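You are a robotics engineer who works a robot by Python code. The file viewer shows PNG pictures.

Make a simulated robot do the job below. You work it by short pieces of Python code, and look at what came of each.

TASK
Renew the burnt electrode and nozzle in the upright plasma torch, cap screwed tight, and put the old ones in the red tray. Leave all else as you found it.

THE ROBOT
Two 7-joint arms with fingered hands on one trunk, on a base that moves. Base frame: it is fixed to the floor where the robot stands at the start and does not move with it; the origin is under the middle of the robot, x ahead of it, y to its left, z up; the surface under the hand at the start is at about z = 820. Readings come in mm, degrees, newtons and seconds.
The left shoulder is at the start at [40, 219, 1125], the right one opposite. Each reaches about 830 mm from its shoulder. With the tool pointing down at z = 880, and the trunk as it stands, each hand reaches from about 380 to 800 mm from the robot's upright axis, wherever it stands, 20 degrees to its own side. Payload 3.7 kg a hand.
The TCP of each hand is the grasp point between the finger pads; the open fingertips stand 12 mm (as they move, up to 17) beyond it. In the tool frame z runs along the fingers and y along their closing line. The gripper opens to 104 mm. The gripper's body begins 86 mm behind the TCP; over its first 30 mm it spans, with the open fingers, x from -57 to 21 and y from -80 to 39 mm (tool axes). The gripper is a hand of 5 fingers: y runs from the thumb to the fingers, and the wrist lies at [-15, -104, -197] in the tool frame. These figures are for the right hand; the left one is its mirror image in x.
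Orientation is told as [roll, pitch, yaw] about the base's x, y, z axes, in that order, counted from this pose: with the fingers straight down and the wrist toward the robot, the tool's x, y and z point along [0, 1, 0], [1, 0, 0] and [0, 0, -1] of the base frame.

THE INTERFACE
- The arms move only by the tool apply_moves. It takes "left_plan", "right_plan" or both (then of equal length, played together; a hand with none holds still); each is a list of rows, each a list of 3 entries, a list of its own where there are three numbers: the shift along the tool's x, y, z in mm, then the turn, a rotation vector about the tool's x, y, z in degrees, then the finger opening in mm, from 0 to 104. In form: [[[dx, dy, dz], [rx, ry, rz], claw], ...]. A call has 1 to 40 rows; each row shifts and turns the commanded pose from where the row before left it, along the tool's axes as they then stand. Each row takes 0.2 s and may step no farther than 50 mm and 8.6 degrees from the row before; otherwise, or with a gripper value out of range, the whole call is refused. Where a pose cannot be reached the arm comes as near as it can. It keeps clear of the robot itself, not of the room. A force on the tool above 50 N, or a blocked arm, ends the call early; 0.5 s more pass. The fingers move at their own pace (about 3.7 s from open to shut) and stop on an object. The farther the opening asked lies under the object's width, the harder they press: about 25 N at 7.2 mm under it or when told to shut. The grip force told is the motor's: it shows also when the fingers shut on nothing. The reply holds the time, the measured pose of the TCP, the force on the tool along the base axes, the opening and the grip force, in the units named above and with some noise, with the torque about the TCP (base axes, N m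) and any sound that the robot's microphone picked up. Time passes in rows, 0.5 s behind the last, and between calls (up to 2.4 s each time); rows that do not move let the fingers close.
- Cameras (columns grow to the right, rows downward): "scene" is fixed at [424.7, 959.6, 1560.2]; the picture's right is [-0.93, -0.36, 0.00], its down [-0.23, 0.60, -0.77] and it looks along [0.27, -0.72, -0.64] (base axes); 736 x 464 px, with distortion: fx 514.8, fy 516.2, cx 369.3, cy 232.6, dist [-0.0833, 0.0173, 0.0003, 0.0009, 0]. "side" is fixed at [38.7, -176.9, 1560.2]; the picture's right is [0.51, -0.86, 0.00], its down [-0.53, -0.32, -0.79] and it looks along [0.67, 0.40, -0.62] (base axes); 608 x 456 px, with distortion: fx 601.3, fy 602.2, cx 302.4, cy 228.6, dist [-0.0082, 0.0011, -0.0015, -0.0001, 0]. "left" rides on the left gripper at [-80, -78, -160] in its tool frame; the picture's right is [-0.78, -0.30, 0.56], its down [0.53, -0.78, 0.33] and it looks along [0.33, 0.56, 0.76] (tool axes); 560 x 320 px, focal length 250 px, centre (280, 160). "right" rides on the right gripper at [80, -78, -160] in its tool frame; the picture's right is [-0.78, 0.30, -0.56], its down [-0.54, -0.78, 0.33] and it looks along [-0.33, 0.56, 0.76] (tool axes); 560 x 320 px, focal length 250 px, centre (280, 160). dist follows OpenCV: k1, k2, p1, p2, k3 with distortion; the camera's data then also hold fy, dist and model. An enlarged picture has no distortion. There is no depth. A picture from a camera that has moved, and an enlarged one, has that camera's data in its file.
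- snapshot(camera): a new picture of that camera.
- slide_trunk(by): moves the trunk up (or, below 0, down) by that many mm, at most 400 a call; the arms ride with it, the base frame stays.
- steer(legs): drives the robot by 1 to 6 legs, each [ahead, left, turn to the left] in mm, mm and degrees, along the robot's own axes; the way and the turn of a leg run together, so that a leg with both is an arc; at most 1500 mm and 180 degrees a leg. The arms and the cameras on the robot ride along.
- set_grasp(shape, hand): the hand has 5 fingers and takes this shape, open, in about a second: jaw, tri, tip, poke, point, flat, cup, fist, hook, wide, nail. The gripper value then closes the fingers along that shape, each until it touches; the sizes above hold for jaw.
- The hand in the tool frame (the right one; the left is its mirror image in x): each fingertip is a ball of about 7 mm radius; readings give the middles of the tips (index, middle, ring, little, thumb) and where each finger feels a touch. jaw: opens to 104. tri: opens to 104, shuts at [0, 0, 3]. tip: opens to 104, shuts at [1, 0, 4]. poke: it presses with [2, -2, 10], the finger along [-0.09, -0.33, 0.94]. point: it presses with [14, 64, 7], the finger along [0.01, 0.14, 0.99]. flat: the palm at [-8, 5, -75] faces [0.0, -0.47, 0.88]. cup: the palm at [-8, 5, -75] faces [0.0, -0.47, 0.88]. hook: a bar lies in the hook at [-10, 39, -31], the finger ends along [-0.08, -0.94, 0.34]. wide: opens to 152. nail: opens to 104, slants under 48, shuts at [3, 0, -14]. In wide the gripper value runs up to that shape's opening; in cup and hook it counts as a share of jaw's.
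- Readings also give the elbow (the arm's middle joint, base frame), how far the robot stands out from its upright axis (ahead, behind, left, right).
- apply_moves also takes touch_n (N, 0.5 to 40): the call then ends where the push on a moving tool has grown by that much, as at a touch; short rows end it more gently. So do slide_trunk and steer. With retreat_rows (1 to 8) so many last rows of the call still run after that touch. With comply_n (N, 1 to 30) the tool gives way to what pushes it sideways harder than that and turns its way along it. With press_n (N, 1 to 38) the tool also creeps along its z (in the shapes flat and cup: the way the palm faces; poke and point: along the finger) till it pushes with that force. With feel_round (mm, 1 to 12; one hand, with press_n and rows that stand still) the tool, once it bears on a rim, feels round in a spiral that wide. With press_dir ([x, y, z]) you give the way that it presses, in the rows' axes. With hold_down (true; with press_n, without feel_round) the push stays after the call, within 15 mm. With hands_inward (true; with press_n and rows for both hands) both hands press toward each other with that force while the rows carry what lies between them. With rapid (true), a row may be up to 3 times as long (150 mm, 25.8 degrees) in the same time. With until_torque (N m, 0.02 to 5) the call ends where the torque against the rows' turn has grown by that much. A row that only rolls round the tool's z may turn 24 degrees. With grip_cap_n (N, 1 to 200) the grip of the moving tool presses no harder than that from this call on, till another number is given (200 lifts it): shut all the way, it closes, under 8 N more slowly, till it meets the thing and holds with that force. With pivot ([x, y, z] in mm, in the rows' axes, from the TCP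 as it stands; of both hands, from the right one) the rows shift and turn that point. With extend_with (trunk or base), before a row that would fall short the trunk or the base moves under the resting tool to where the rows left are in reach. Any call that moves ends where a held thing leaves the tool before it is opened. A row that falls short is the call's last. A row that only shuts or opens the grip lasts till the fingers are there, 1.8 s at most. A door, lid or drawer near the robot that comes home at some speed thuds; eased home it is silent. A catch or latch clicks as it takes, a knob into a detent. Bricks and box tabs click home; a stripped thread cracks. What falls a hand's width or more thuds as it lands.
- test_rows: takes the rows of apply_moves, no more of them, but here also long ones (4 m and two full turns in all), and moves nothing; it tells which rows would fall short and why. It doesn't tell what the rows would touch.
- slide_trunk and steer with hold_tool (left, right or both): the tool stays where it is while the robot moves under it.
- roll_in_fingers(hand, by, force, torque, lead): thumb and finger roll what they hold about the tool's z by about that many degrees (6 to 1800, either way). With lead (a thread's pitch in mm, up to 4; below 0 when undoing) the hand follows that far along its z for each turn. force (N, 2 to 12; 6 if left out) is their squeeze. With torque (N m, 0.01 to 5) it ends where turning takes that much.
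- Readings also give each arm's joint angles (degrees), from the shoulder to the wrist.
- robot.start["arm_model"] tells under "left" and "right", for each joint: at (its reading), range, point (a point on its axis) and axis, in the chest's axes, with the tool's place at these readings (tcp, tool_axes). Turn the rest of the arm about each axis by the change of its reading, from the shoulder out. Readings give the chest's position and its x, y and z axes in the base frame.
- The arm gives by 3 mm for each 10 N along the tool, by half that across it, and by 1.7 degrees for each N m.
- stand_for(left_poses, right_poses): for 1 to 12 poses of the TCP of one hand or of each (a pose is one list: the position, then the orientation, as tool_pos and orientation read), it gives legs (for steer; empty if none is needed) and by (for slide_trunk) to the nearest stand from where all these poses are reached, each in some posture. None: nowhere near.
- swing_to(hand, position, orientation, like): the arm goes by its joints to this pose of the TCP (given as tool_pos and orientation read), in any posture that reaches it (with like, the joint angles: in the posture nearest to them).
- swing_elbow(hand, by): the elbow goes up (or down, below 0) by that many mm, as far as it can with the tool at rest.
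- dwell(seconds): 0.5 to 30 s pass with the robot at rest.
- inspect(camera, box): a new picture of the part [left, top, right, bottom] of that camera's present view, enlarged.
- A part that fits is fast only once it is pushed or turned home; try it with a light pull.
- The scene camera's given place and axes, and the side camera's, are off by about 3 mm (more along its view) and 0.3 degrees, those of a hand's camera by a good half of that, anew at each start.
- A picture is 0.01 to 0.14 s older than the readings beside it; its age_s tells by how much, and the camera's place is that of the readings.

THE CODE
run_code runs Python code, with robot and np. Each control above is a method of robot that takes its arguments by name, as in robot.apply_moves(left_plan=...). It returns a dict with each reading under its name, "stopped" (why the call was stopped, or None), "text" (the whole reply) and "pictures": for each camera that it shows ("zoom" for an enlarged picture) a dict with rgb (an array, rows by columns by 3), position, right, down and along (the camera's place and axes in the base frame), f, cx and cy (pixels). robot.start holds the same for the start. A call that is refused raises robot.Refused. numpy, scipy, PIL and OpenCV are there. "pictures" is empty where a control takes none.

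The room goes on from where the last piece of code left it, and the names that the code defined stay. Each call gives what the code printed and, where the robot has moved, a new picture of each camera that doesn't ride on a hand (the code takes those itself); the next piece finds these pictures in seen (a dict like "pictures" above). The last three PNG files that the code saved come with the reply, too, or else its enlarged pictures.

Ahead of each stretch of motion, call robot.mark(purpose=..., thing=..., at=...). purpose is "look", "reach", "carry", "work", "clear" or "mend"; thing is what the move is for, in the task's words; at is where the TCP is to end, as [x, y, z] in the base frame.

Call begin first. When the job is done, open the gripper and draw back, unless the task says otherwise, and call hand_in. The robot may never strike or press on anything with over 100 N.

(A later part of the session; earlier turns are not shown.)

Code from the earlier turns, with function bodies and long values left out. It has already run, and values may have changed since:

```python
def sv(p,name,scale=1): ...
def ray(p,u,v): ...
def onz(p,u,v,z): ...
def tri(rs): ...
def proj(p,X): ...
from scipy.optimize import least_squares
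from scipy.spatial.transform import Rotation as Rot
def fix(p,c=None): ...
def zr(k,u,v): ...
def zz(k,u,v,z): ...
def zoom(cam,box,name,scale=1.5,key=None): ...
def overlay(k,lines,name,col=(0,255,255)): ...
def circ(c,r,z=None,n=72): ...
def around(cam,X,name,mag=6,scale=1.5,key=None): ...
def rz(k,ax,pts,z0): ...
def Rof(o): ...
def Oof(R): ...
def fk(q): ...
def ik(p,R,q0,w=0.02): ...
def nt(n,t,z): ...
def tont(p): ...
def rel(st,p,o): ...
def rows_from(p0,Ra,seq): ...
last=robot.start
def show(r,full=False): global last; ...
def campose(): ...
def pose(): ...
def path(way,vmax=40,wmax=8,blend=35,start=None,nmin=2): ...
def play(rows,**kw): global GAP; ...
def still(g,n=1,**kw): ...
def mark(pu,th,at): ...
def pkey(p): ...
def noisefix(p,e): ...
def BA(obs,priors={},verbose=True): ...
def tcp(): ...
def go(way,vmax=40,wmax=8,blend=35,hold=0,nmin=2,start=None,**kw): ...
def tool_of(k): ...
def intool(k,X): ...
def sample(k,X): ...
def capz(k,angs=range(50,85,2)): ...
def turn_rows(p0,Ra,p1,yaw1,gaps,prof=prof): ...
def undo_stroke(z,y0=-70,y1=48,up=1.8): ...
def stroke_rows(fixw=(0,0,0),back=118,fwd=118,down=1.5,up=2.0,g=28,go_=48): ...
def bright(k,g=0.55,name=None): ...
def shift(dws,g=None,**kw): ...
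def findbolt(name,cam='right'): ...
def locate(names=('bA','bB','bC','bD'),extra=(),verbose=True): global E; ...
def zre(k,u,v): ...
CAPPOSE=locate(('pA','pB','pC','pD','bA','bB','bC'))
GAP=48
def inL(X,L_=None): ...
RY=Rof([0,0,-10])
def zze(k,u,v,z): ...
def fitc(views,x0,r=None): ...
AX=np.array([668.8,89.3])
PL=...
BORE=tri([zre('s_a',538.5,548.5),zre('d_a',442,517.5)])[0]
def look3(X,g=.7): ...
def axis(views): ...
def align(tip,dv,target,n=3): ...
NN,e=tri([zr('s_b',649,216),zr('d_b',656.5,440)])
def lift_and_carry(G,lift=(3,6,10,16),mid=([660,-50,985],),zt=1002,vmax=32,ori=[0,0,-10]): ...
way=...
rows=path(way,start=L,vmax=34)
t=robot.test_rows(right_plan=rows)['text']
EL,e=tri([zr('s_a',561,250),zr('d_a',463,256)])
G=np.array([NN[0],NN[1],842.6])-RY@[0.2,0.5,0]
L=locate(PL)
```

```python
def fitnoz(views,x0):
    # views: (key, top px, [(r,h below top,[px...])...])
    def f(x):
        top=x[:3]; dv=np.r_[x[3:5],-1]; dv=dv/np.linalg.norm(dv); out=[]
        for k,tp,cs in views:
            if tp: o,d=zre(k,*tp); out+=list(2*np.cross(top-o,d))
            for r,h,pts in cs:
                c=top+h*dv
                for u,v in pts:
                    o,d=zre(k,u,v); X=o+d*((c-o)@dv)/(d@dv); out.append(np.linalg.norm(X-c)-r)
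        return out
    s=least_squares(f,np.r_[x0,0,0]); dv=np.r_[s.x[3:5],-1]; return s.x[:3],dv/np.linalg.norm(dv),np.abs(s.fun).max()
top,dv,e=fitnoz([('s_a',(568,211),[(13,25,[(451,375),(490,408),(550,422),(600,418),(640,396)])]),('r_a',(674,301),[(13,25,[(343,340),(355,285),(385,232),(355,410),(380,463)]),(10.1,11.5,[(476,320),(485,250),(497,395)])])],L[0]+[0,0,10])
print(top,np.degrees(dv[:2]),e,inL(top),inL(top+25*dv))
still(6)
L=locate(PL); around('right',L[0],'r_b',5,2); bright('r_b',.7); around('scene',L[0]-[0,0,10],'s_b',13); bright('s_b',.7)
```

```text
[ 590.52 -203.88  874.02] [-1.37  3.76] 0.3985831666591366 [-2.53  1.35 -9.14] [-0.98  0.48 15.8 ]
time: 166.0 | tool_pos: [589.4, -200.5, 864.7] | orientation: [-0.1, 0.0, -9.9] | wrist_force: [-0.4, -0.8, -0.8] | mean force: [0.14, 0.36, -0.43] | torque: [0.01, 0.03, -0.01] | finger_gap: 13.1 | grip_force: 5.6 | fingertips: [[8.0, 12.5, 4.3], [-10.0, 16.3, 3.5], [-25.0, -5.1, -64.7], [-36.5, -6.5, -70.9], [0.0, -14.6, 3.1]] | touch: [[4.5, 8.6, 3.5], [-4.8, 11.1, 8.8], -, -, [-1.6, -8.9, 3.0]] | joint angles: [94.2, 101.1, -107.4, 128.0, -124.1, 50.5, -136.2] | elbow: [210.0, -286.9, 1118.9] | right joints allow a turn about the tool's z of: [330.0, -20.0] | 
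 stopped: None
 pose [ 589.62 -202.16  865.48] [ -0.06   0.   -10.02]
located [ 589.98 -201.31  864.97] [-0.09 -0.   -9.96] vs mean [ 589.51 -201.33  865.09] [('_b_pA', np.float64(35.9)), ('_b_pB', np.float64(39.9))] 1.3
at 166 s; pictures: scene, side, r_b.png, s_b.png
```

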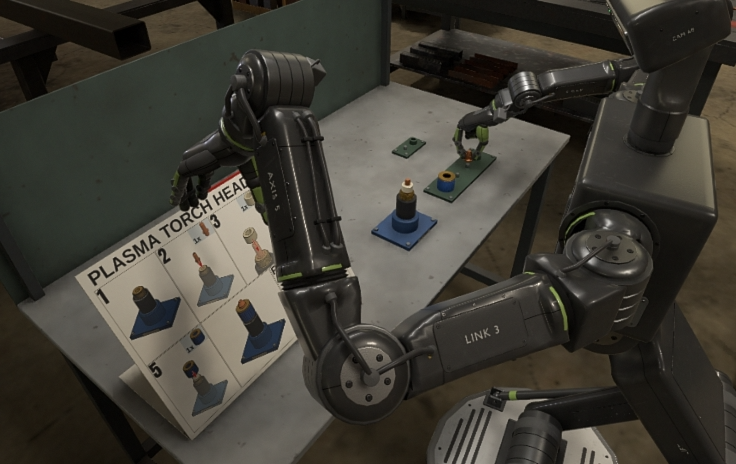

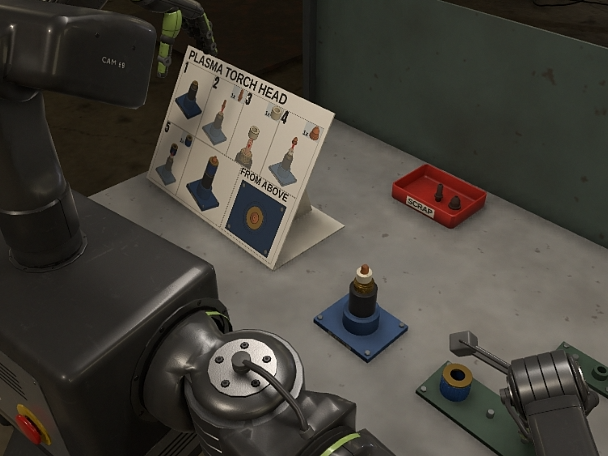

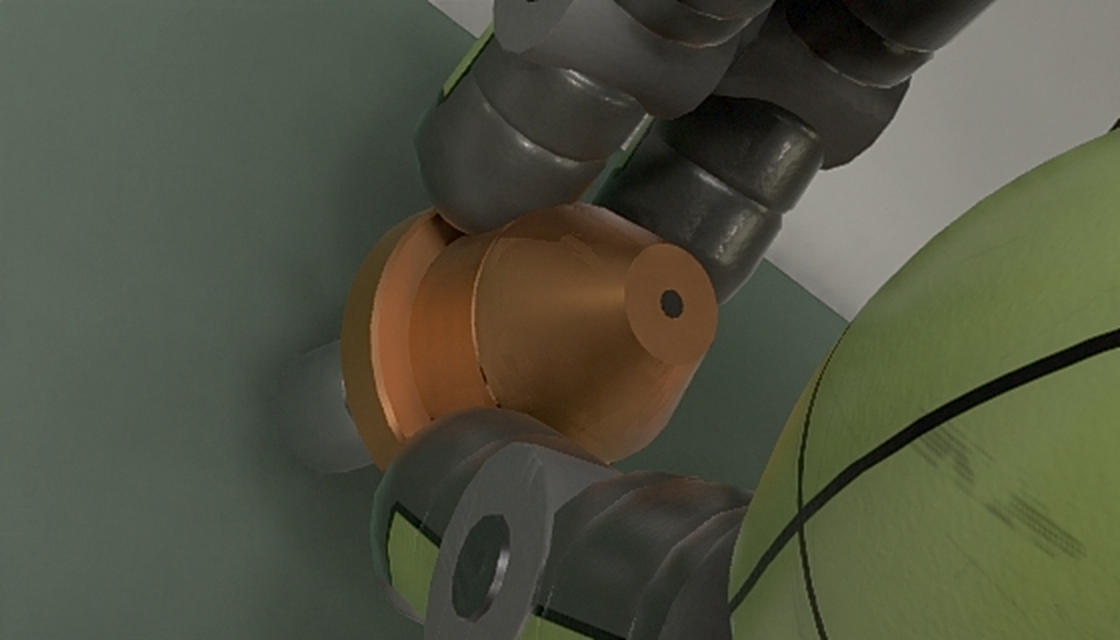

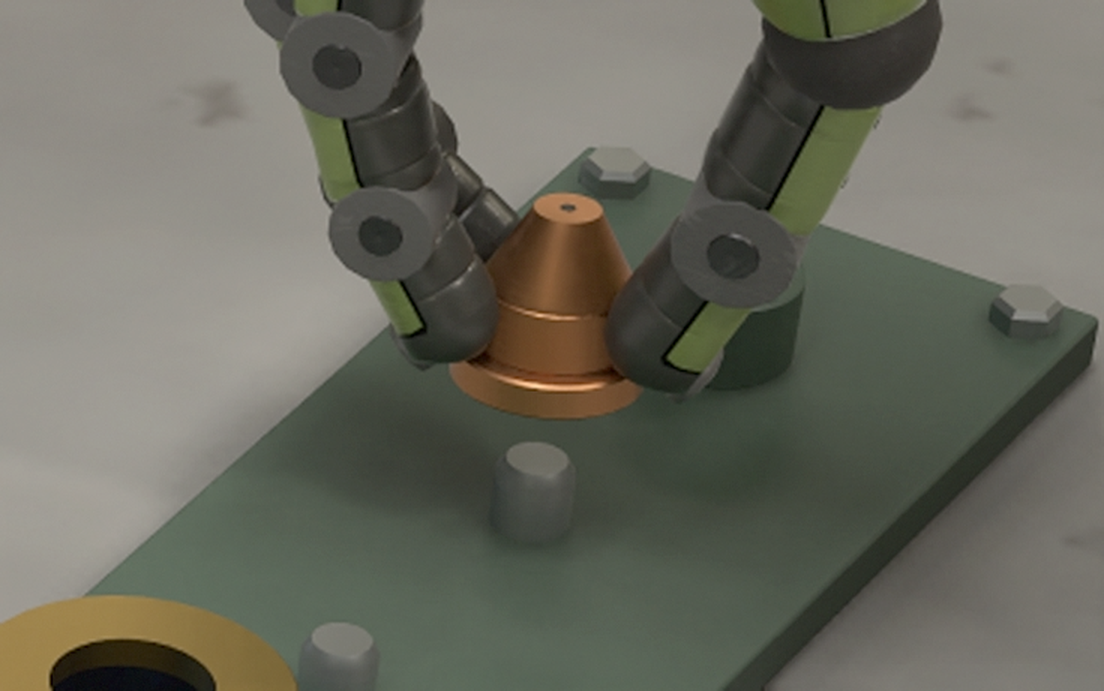

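```python
NB=np.array([-0.98,0.48,15.8]); dR=Rot.from_rotvec(np.cross(dv,[0,0,-1.])).as_matrix(); R1=dR@L[1]; print(Oof(R1))
G=np.array([EL[0]-.5,EL[1],958.5])-R1@NB
way=[(L[0]+[8,15,45],[0,0,-10],6),([664,-50,988],Oof(R1),6),([G[0]+1,G[1]-1,1004],Oof(R1),6),(G,Oof(R1),6)]
rows=path(way,start=L,vmax=30); t=robot.test_rows(right_plan=rows)['text']; print(t)
if t.startswith('every'):
    play(rows); L=locate(); look3([AX[0],AX[1],962])
```

```text
[-3.55 -2.   -9.9 ]
every row is in reach
right fingertips at the last pose, as now bent (base frame): [[681.0, 99.0, 969.0], [681.0, 80.0, 971.0], [657.0, 73.0, 1040.0], [654.0, 62.0, 1045.0], [653.0, 94.0, 970.0]]
time: 170.2 | tool_pos: [667.2, 93.5, 972.6] | orientation: [-3.8, -2.0, -9.9] | wrist_force: [-0.5, -0.4, -0.8] | torque: [0.0, 0.0, -0.01] | finger_gap: 12.0 | grip_force: 6.2 | fingertips: [[8.0, 12.5, 4.3], [-10.0, 16.3, 3.5], [-25.3, -3.8, -66.4], [-36.9, -5.7, -71.4], [0.0, -14.6, 3.1]] | touch: [[6.7, 8.4, 4.1], [-5.0, 12.3, 10.2], -, -, [-0.8, -8.9, 2.3]] | joint angles: [103.9, 38.0, -95.3, 130.4, -118.0, 93.5, -84.4] | elbow: [517.5, -180.9, 1189.7] | right joints allow a turn about the tool's z of: [290.0, -60.0] | 
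 stopped: None
 pose [668.74  91.98 973.34] [ -3.76  -2.08 -10.01]
located [668.51  93.19 972.72] [-3.76 -2.05 -9.96] vs mean [667.97  92.74 972.97] [('_b_bA', np.float64(39.6)), ('_b_bB', np.float64(40.1)), ('_b_bD', np.float64(39.7))] 1.6
at 170 s; pictures: scene, side, r_a.png, s_a.png, d_a.png
```

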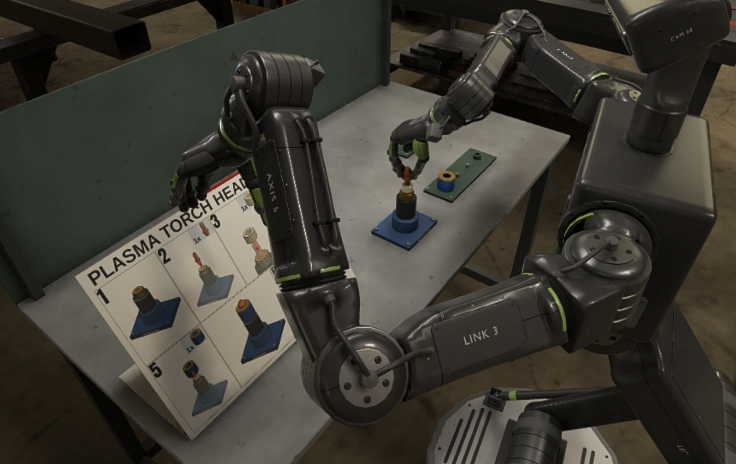

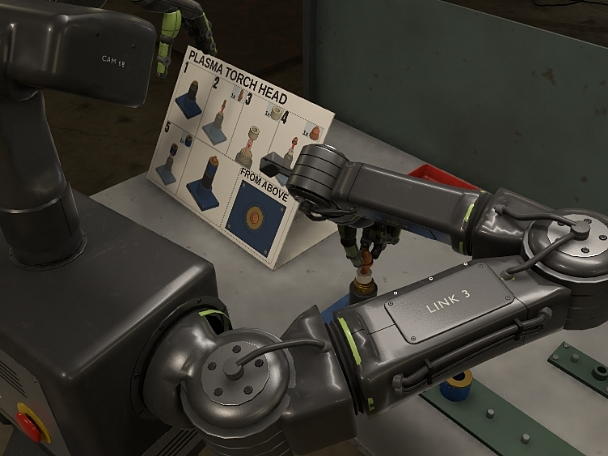

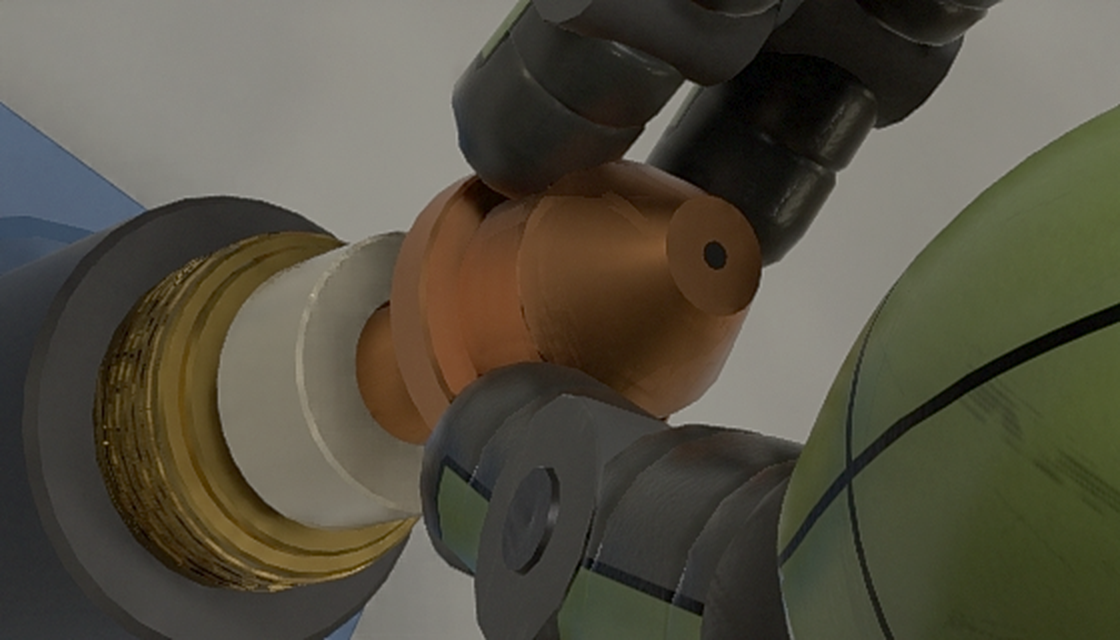

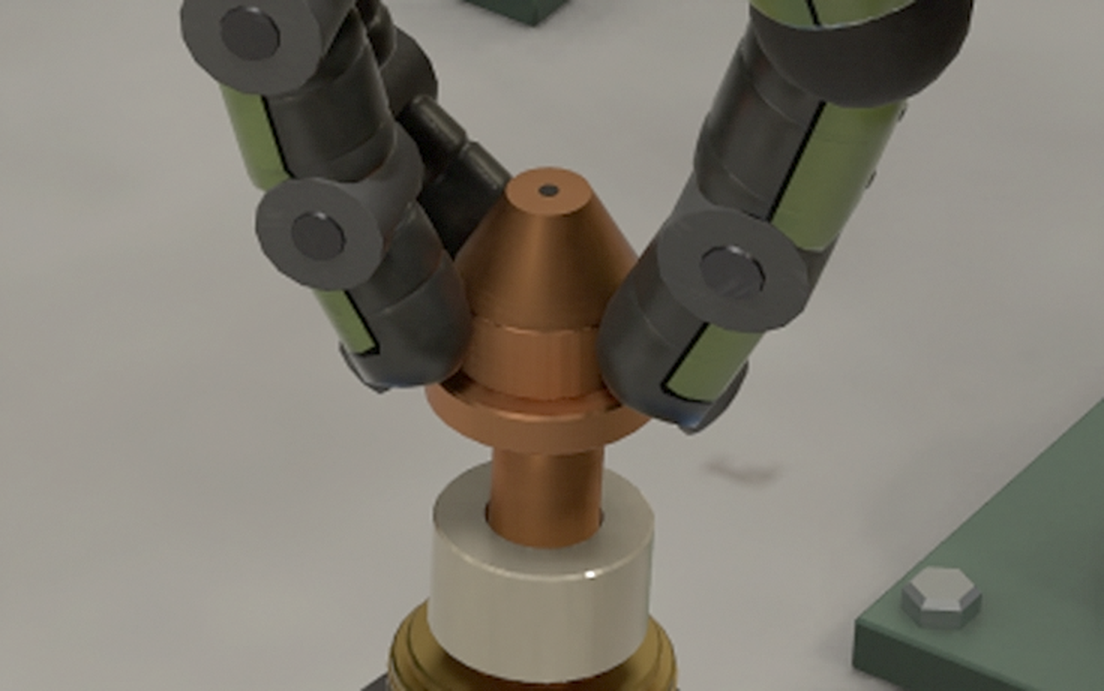

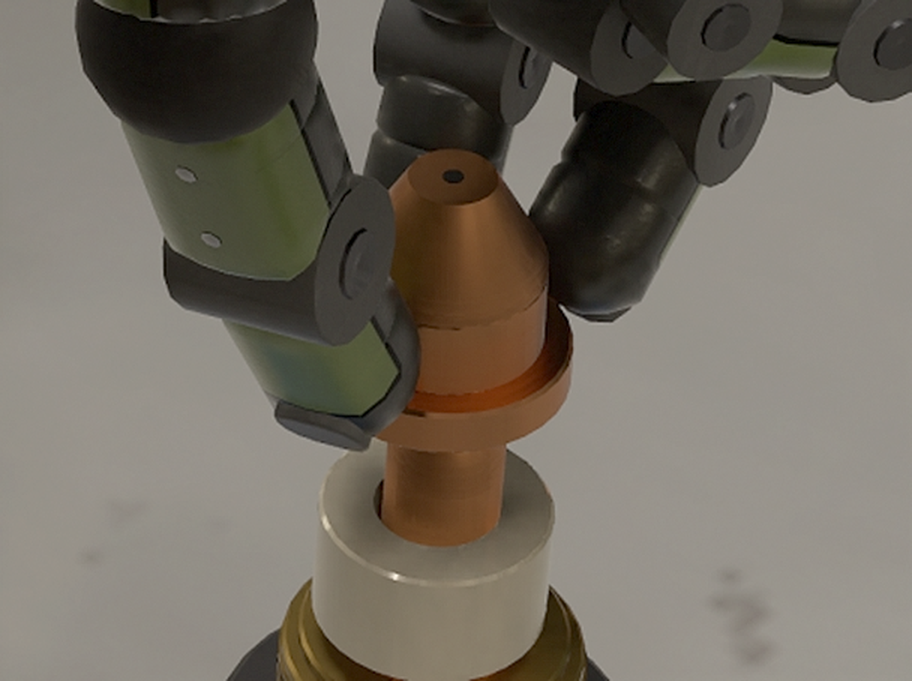

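```python
top,dv,e=fitnoz([('s_a',(548,190),[(13,25,[(426,393),(450,428),(490,447),(545,454),(605,446),(645,424)]),(10.1,11.5,[(500,324),(550,331),(595,324)])]),
 ('d_a',(453,176),[(13,25,[(440,451),(390,444),(505,442),(545,420),(570,380)]),(13,20.7,[(573,345),(450,416)]),(10.1,11.5,[(450,328),(420,324),(510,317),(548,275)])])],L[0]+[0,0,10])
tip=top+25*dv; print(top,np.degrees(dv[:2]),e,tip,inL(top),inL(tip),EL)
```

```text
[669.49  91.36 982.69] [-1.47 -1.11] 0.5621226172305569 [668.85  90.87 957.7 ] [-2.29  1.65 -9.79] [-1.24  0.2  15.15] [668.44  89.16 952.19]
at 170 s; pictures: none, as the robot has not moved
```

```python
NB=inL(tip); TG=np.array([668.6,89.0])
align(tip,dv,[TG[0],TG[1],954.0],n=2)
L=locate(); X=L[0]+L[1]@NB; d=TG-X[:2]; print(X,d)
if np.linalg.norm(d)<1.3:
    h=X[2]-940.1
    shift([[d[0],d[1],-1.2],[0,0,-2],[0,0,-2.5],[0,0,-3],[0,0,-(h-11.2)],[0,0,-1.5],[0,0,-1],[0,0,-0.6]],touch_n=2.5)
    L=locate(); print(L[0]+L[1]@NB)
look3([AX[0],AX[1],950])
```

```text
time: 171.3 | tool_pos: [669.1, 90.8, 969.8] | orientation: [-2.6, -3.4, -10.0] | wrist_force: [-1.0, -0.6, 0.8] | torque: [-0.01, 0.0, -0.01] | finger_gap: 13.8 | grip_force: 5.3 | fingertips: [[7.7, 12.8, 3.8], [-10.0, 16.3, 3.5], [-25.3, -3.8, -66.4], [-36.9, -5.7, -71.4], [0.0, -14.6, 3.1]] | touch: [[4.6, 7.7, 3.9], [-4.3, 12.6, 9.9], -, -, [-0.7, -9.1, 3.3]] | joint angles: [103.1, 39.5, -95.7, 132.1, -120.7, 92.6, -83.3] | elbow: [514.2, -185.4, 1183.5] | right joints allow a turn about the tool's z of: [290.0, -60.0] | 
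 stopped: None
 pose [669.13  89.31 969.98] [ -2.31  -3.47 -10.09]
located [668.23  89.81 969.39] [ -2.47  -3.4  -10.03] vs mean [669.12  90.05 969.89] [('_b_bA', np.float64(39.7)), ('_b_bB', np.float64(38.9)), ('_b_bD', np.float64(40.2))] 3.3
[668.98  87.75 954.35] [-0.38  1.25]
at 171 s; pictures: scene, side, r_a.png, s_a.png, d_a.png
```

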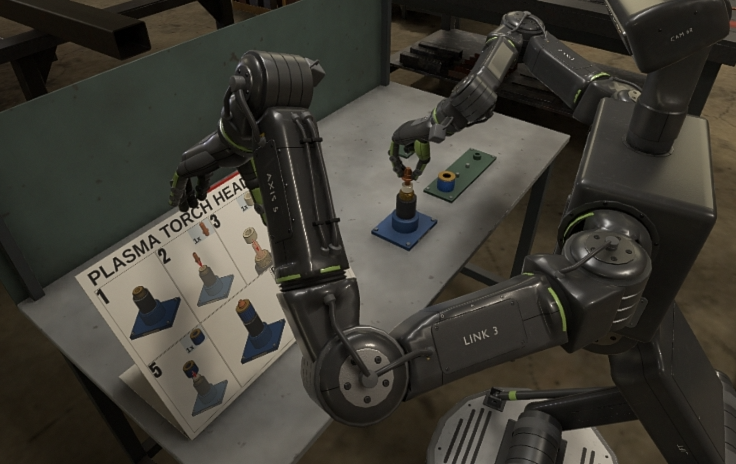

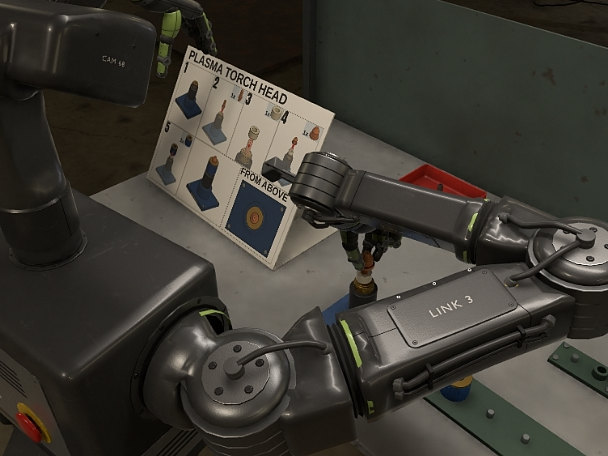

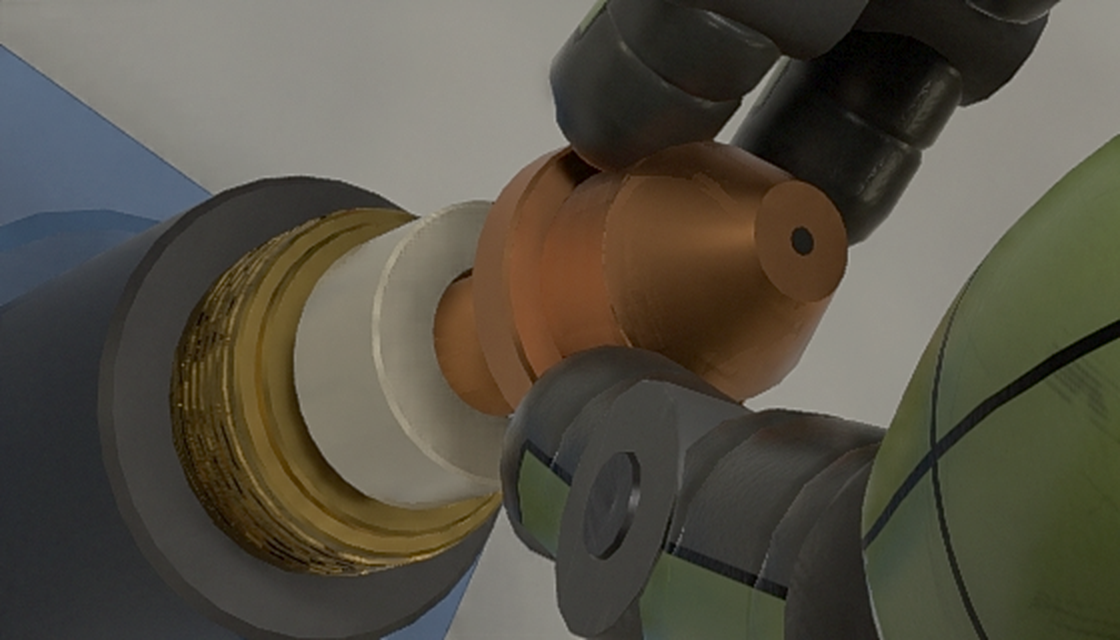

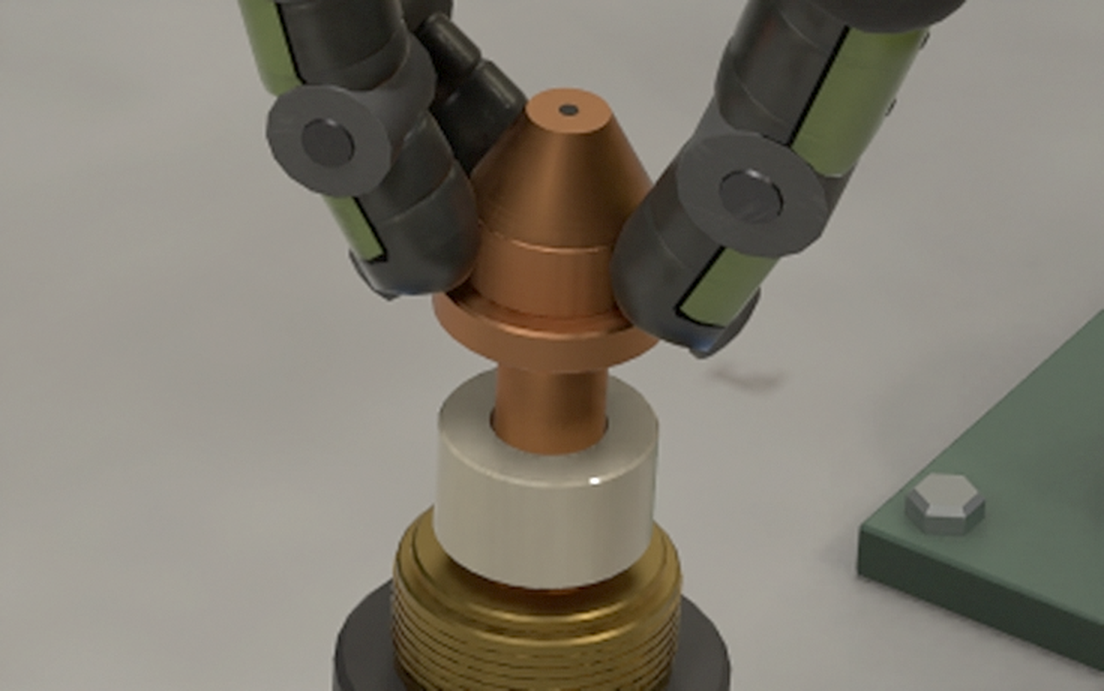

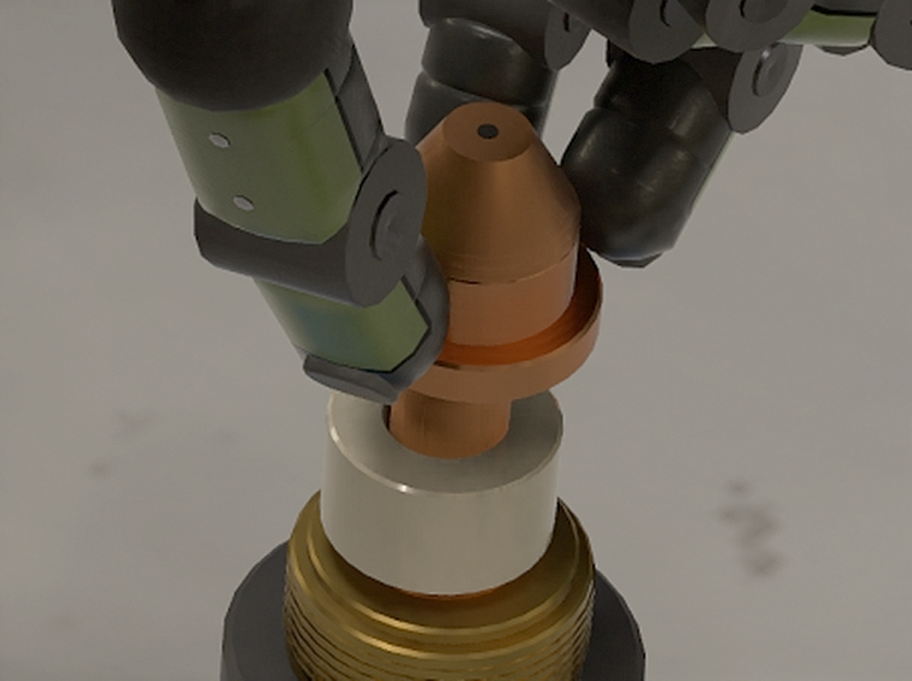

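```python
print(tri([zre('s_a',568,110),zre('d_a',488,131)]))
h=X[2]-940.1
shift([[-0.2,0.65,-1.2],[0,0,-2],[0,0,-2.5],[0,0,-3],[0,0,-(h-11.2)],[0,0,-1.5],[0,0,-1],[0,0,-0.6]],touch_n=2.5)
L=locate(); print(L[0]+L[1]@NB)
look3([AX[0],AX[1],950])
```

```text
(array([668.79,  87.83, 978.9 ]), [0.16, 0.16])
time: 173.1 | tool_pos: [666.0, 90.8, 956.5] | orientation: [-2.3, -3.4, -10.1] | wrist_force: [-0.7, 0.2, 1.7] | torque: [0.0, 0.01, 0.08] | finger_gap: 13.9 | grip_force: 6.1 | fingertips: [[7.7, 12.8, 3.8], [-10.0, 16.3, 3.5], [-25.3, -3.8, -66.4], [-36.9, -5.7, -71.4], [0.0, -14.6, 3.1]] | touch: [[5.1, 8.2, 4.8], [-4.8, 11.3, 9.9], -, -, [0.2, -10.1, 4.0]] | joint angles: [101.4, 39.2, -97.1, 132.5, -123.2, 92.3, -82.0] | elbow: [515.8, -186.5, 1174.5] | right joints allow a turn about the tool's z of: [290.0, -60.0] | 
 stopped: None
 pose [668.17  90.09 955.81] [-2.36 -3.51 -9.99]
located [667.65  90.64 955.67] [ -2.32  -3.46 -10.04] vs mean [667.09  90.44 956.15] [('_b_bA', np.float64(39.6)), ('_b_bB', np.float64(39.6)), ('_b_bD', np.float64(39.8))] 2.0
[668.43  88.63 940.62]
at 173 s; pictures: scene, side, r_a.png, s_a.png, d_a.png
```

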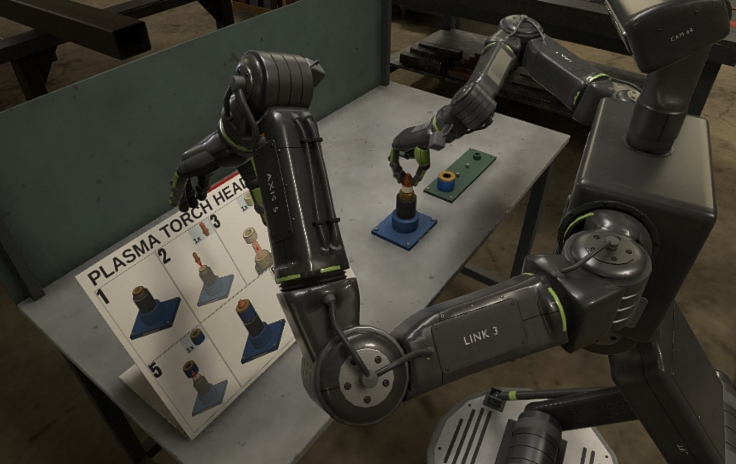

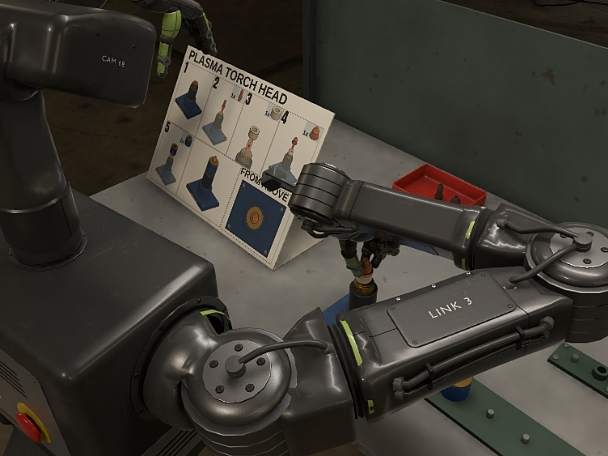

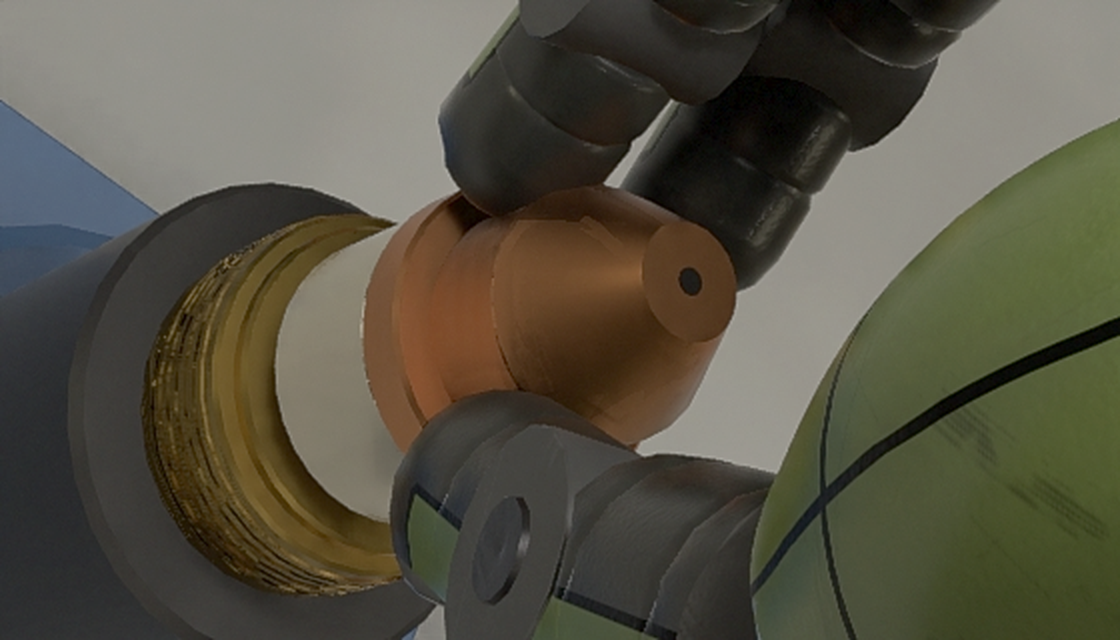

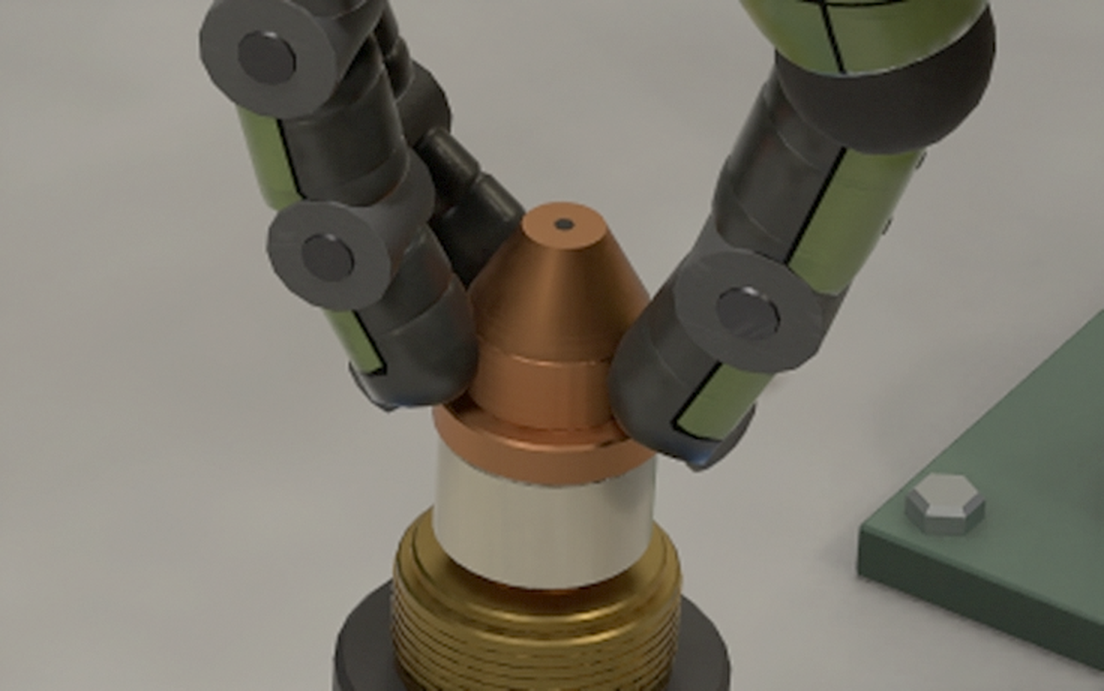

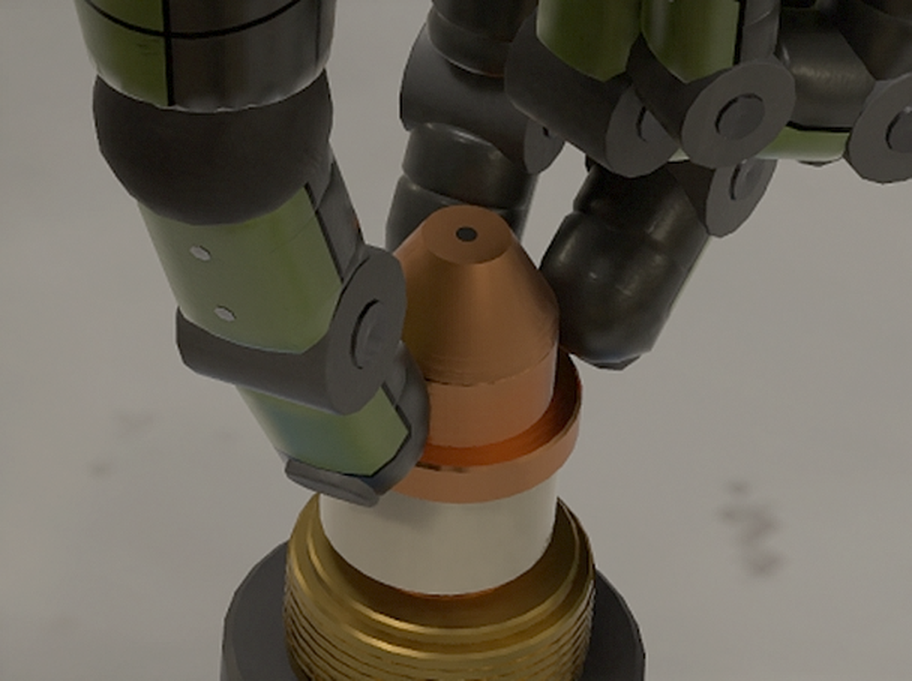

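```python
print(tri([zre('s_a',564,224),zre('d_a',466,234)]))
mark('clear','new nozzle',L[0])
still(30)
G=np.array([CAPPOSE[0][0],CAPPOSE[0][1],878])
way=[(L[0]+[0,0,48],[-1,-1.5,-10],36),([668,-20,990],[0,0,-10],52),([G[0]+3,G[1]+1,925],[0,0,-10],52),(G+[1.5,0,0],[0,0,-10],52)]
rows=path(way,start=L,vmax=32); t=robot.test_rows(right_plan=rows)['text']; print(t)
if t.startswith('every'):
    mark('reach','cap',[G[0],G[1],847.5])
    play(rows); L=locate(PL)
    around('right',[G[0],G[1],855],'r_a',4,2); bright('r_a',.7)
    around('scene',[650,30,915],'s_a',8); around('side',[AX[0],AX[1],945],'d_a',10)
```

```text
(array([668.17,  88.95, 965.3 ]), [0.15, 0.15])
time: 174.4 | tool_pos: [666.5, 90.6, 954.7] | orientation: [-2.6, -3.3, -10.1] | wrist_force: [-0.1, 0.7, 0.4] | mean force: [0.15, -0.02, 0.55] | torque: [0.0, 0.02, 0.0] | finger_gap: 29.7 | grip_force: 0.1 | fingertips: [[9.2, 22.2, 3.1], [-8.7, 23.2, 4.0], [-24.9, -5.7, -57.6], [-36.7, -8.6, -64.0], [-0.4, -23.2, 3.0]] | joint angles: [101.3, 39.2, -97.1, 132.5, -123.3, 92.2, -82.0] | elbow: [515.8, -186.5, 1174.5] | right joints allow a turn about the tool's z of: [290.0, -60.0] | 
 stopped: None
 pose [666.15  91.16 955.09] [-2.45 -3.34 -9.96]
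every row is in reach
right fingertips at the last pose, as now bent (base frame): [[644.0, -84.0, 873.0], [642.0, -102.0, 873.0], [611.0, -113.0, 935.0], [607.0, -123.0, 941.0], [598.0, -85.0, 874.0]]
time: 178.0 | tool_pos: [621.5, -89.7, 878.2] | orientation: [-0.2, 0.1, -10.1] | wrist_force: [-0.3, 0.2, 0.3] | torque: [-0.03, -0.01, 0.04] | finger_gap: 50.7 | grip_force: 0.1 | fingertips: [[9.0, 33.5, 3.9], [-9.2, 33.3, 4.3], [-25.6, -7.2, -55.9], [-35.9, -8.1, -62.8], [-0.8, -32.7, 2.9]] | joint angles: [89.8, 81.9, -102.2, 136.8, -134.2, 66.0, -109.3] | elbow: [316.7, -294.8, 1123.6] | right joints allow a turn about the tool's z of: [310.0, -30.0] | 
 stopped: None
 pose [621.91 -89.27 878.34] [ -0.15   0.05 -10.11]
located [621.55 -89.79 877.38] [ -0.18   0.08 -10.11] vs mean [621.71 -89.48 878.27] [('_b_pA', np.float64(41.1)), ('_b_pB', np.float64(40.3)), ('_b_bB', np.float64(39.7)), ('_b_bC', np.float64(40.7))] 3.5
at 178 s; pictures: scene, side, r_a.png, s_a.png, d_a.png
```

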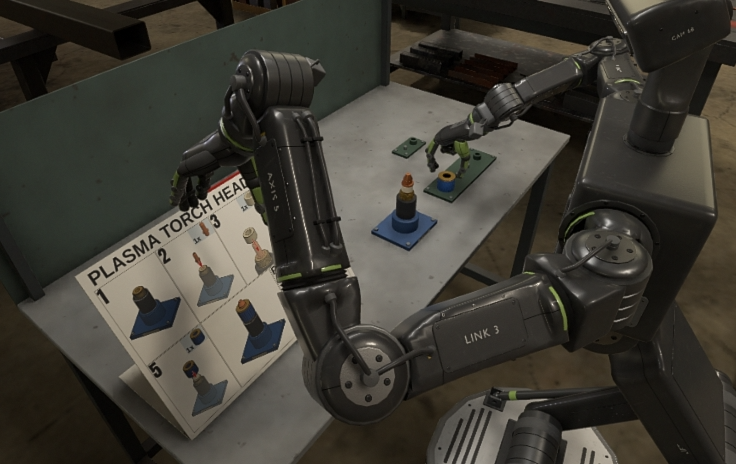

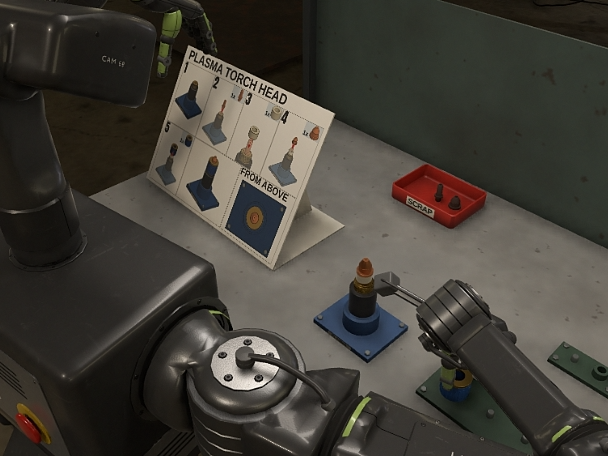

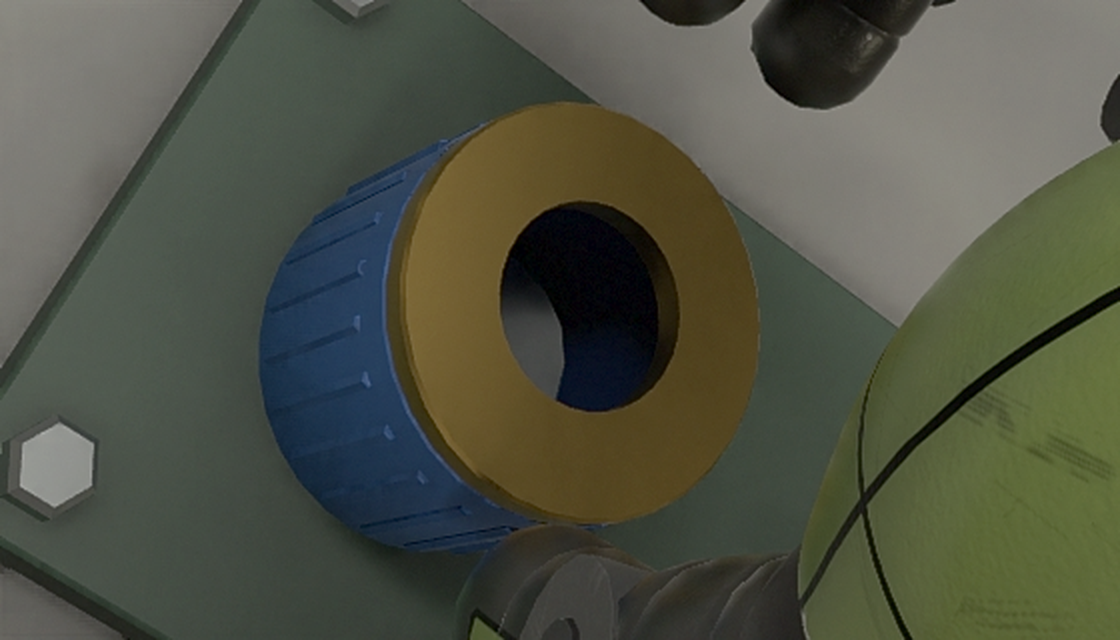

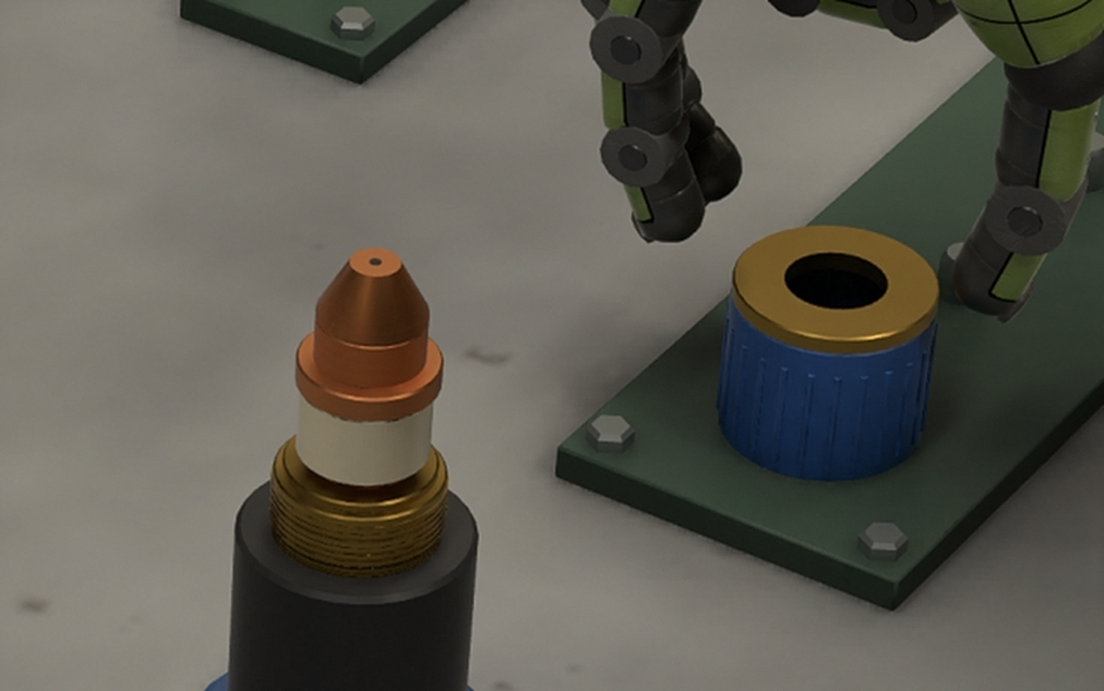

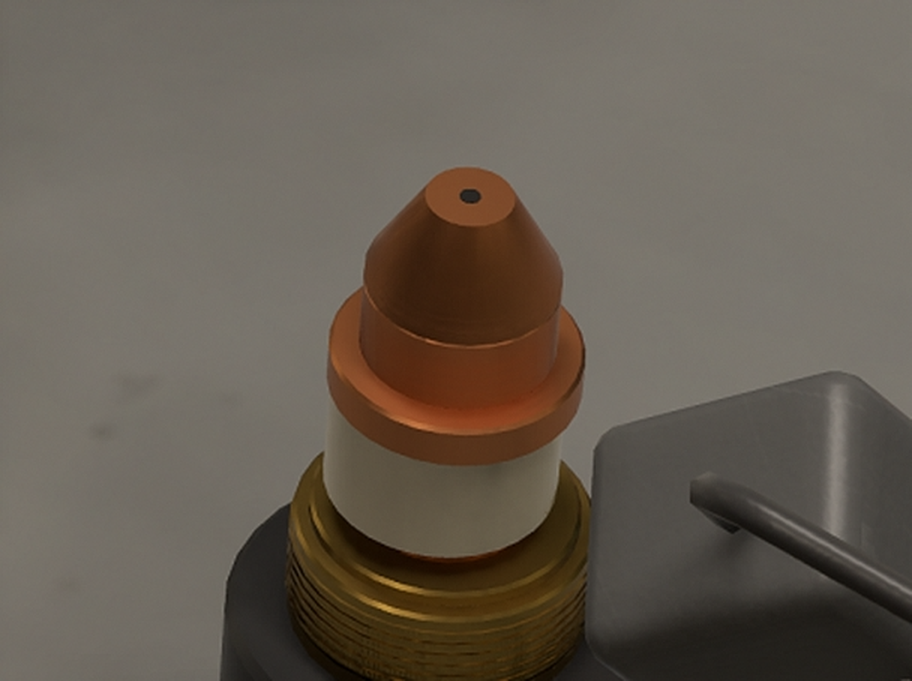

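```python
NZ,e=tri([zr('s_a',375,262),zr('d_a',470,196)]); print('noz',NZ,e)
CT,e=tri([zre('s_a',836,280),zre('r_a',589,306)]); print('cap',CT,e,inL(CT))
G=np.array([CT[0],CT[1],847.3])-RY@[0.4,0.1,0]
go([(G,[0,0,-10],48)],vmax=12,start=L)
still(28,1,grip_cap_n=25)
L=locate(PL); print(inL(CT))
if last['right_grip_force']>8:
    mark('carry','cap',[BORE[0],BORE[1],940])
    lift=(3,7,12); R=L[1]; rows=[[[float(v) for v in R.T@np.array([0,0,float(h)])],[0,0,0],GAP] for h in lift]; p1=L[0]+[0,0,sum(lift)]
    way=[(p1+[3,3,55],[0,0,-5],28),([655,-25,1008],[0,0,20],28),([BORE[0],BORE[1]-1,1020],[0,0,45],28),([BORE[0],BORE[1],993],[0,0,47],28)]
    rows+=path(way,start=(p1,R),vmax=32); t=robot.test_rows(right_plan=rows)['text']; print(t)
    if t.startswith('every'):
        play(rows); L=locate()
        around('right',[AX[0],AX[1],985],'r_a',3.5,2); bright('r_a',.6)
        around('scene',[AX[0],AX[1],975],'s_a',10); bright('s_a',.7)
        around('side',[AX[0],AX[1],975],'d_a',8); bright('d_a',.6)
```

```text
noz [668.37  88.88 965.22] [0.12, 0.12]
cap [619.97 -88.   863.14] [0.21, 0.21] [ 1.53 -1.85 14.24]
time: 179.2 | tool_pos: [619.3, -88.2, 849.1] | orientation: [0.2, 0.2, -10.1] | wrist_force: [-0.1, -0.1, 0.9] | torque: [-0.02, -0.01, 0.01] | finger_gap: 48.9 | grip_force: 0.1 | fingertips: [[8.8, 31.6, 4.2], [-10.1, 31.3, 4.1], [-25.6, -7.2, -55.9], [-35.9, -8.1, -62.8], [-0.8, -32.7, 2.9]] | joint angles: [85.2, 81.1, -104.4, 135.6, -140.7, 62.6, -105.7] | elbow: [318.7, -291.9, 1115.5] | right joints allow a turn about the tool's z of: [310.0, -40.0] | 
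 stopped: None
 pose [620.   -89.15 848.54] [  0.28   0.2  -10.05]
time: 180.5 | tool_pos: [619.1, -88.2, 849.0] | orientation: [0.2, 0.3, -10.1] | wrist_force: [-0.6, 1.7, 0.3] | mean force: [-0.1, -0.02, -0.21] | torque: [0.02, -0.02, -0.02] | finger_gap: 34.0 | grip_force: 15.8 | fingertips: [[7.9, 24.0, 4.1], [-9.2, 24.0, 4.4], [-24.5, -6.8, -60.0], [-35.2, -8.2, -67.7], [0.2, -24.9, 2.7]] | touch: [[6.8, 20.4, 3.9], [-6.1, 21.0, 3.4], -, -, [0.1, -19.8, 3.3]] | joint angles: [85.2, 81.1, -104.4, 135.6, -140.8, 62.6, -105.7] | elbow: [318.7, -291.9, 1115.5] | right joints allow a turn about the tool's z of: [310.0, -40.0] | 
 stopped: None
 pose [619.86 -89.16 848.43] [  0.26   0.22 -10.04]
located [619.93 -88.14 847.91] [  0.24   0.25 -10.07] vs mean [619.48 -88.68 848.71] [('_b_pA', np.float64(41.1)), ('_b_pB', np.float64(40.0)), ('_b_bB', np.float64(39.5)), ('_b_bC', np.float64(41.4))] 4.3
[  0.21  -0.06 -15.23]
every row is in reach
right fingertips at the last pose, as now bent (base frame): [[677.0, 113.0, 989.0], [690.0, 101.0, 989.0], [680.0, 68.0, 1054.0], [688.0, 59.0, 1060.0], [650.0, 71.0, 989.0]]
time: 184.0 | tool_pos: [668.1, 89.7, 993.9] | orientation: [-0.1, 0.0, 46.9] | wrist_force: [0.6, -0.5, -1.4] | torque: [0.01, 0.03, 0.0] | finger_gap: 32.9 | grip_force: 18.2 | fingertips: [[7.9, 24.0, 4.1], [-8.7, 24.3, 4.6], [-24.8, -4.1, -66.1], [-36.9, -5.0, -71.4], [0.2, -24.9, 2.7]] | touch: [[7.0, 20.3, 3.7], [-5.5, 22.0, 4.2], -, -, [-0.2, -19.5, 3.3]] | joint angles: [102.2, 55.2, -90.8, 121.7, -89.7, 58.4, -162.5] | elbow: [452.4, -246.9, 1168.1] | right joints allow a turn about the tool's z of: [350.0, 0.0] | 
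 stopped: None
 pose [668.33  90.16 994.07] [ 0.04  0.05 46.96]
located [668.31  90.39 993.61] [-0.02  0.01 46.95] vs mean [668.21  89.93 993.98] [('_b_bA', np.float64(40.1)), ('_b_bB', np.float64(39.6)), ('_b_bC', np.float64(37.7)), ('_b_bD', np.float64(37.8))] 1.8
at 184 s; pictures: scene, side, r_a.png, s_a.png, d_a.png
```

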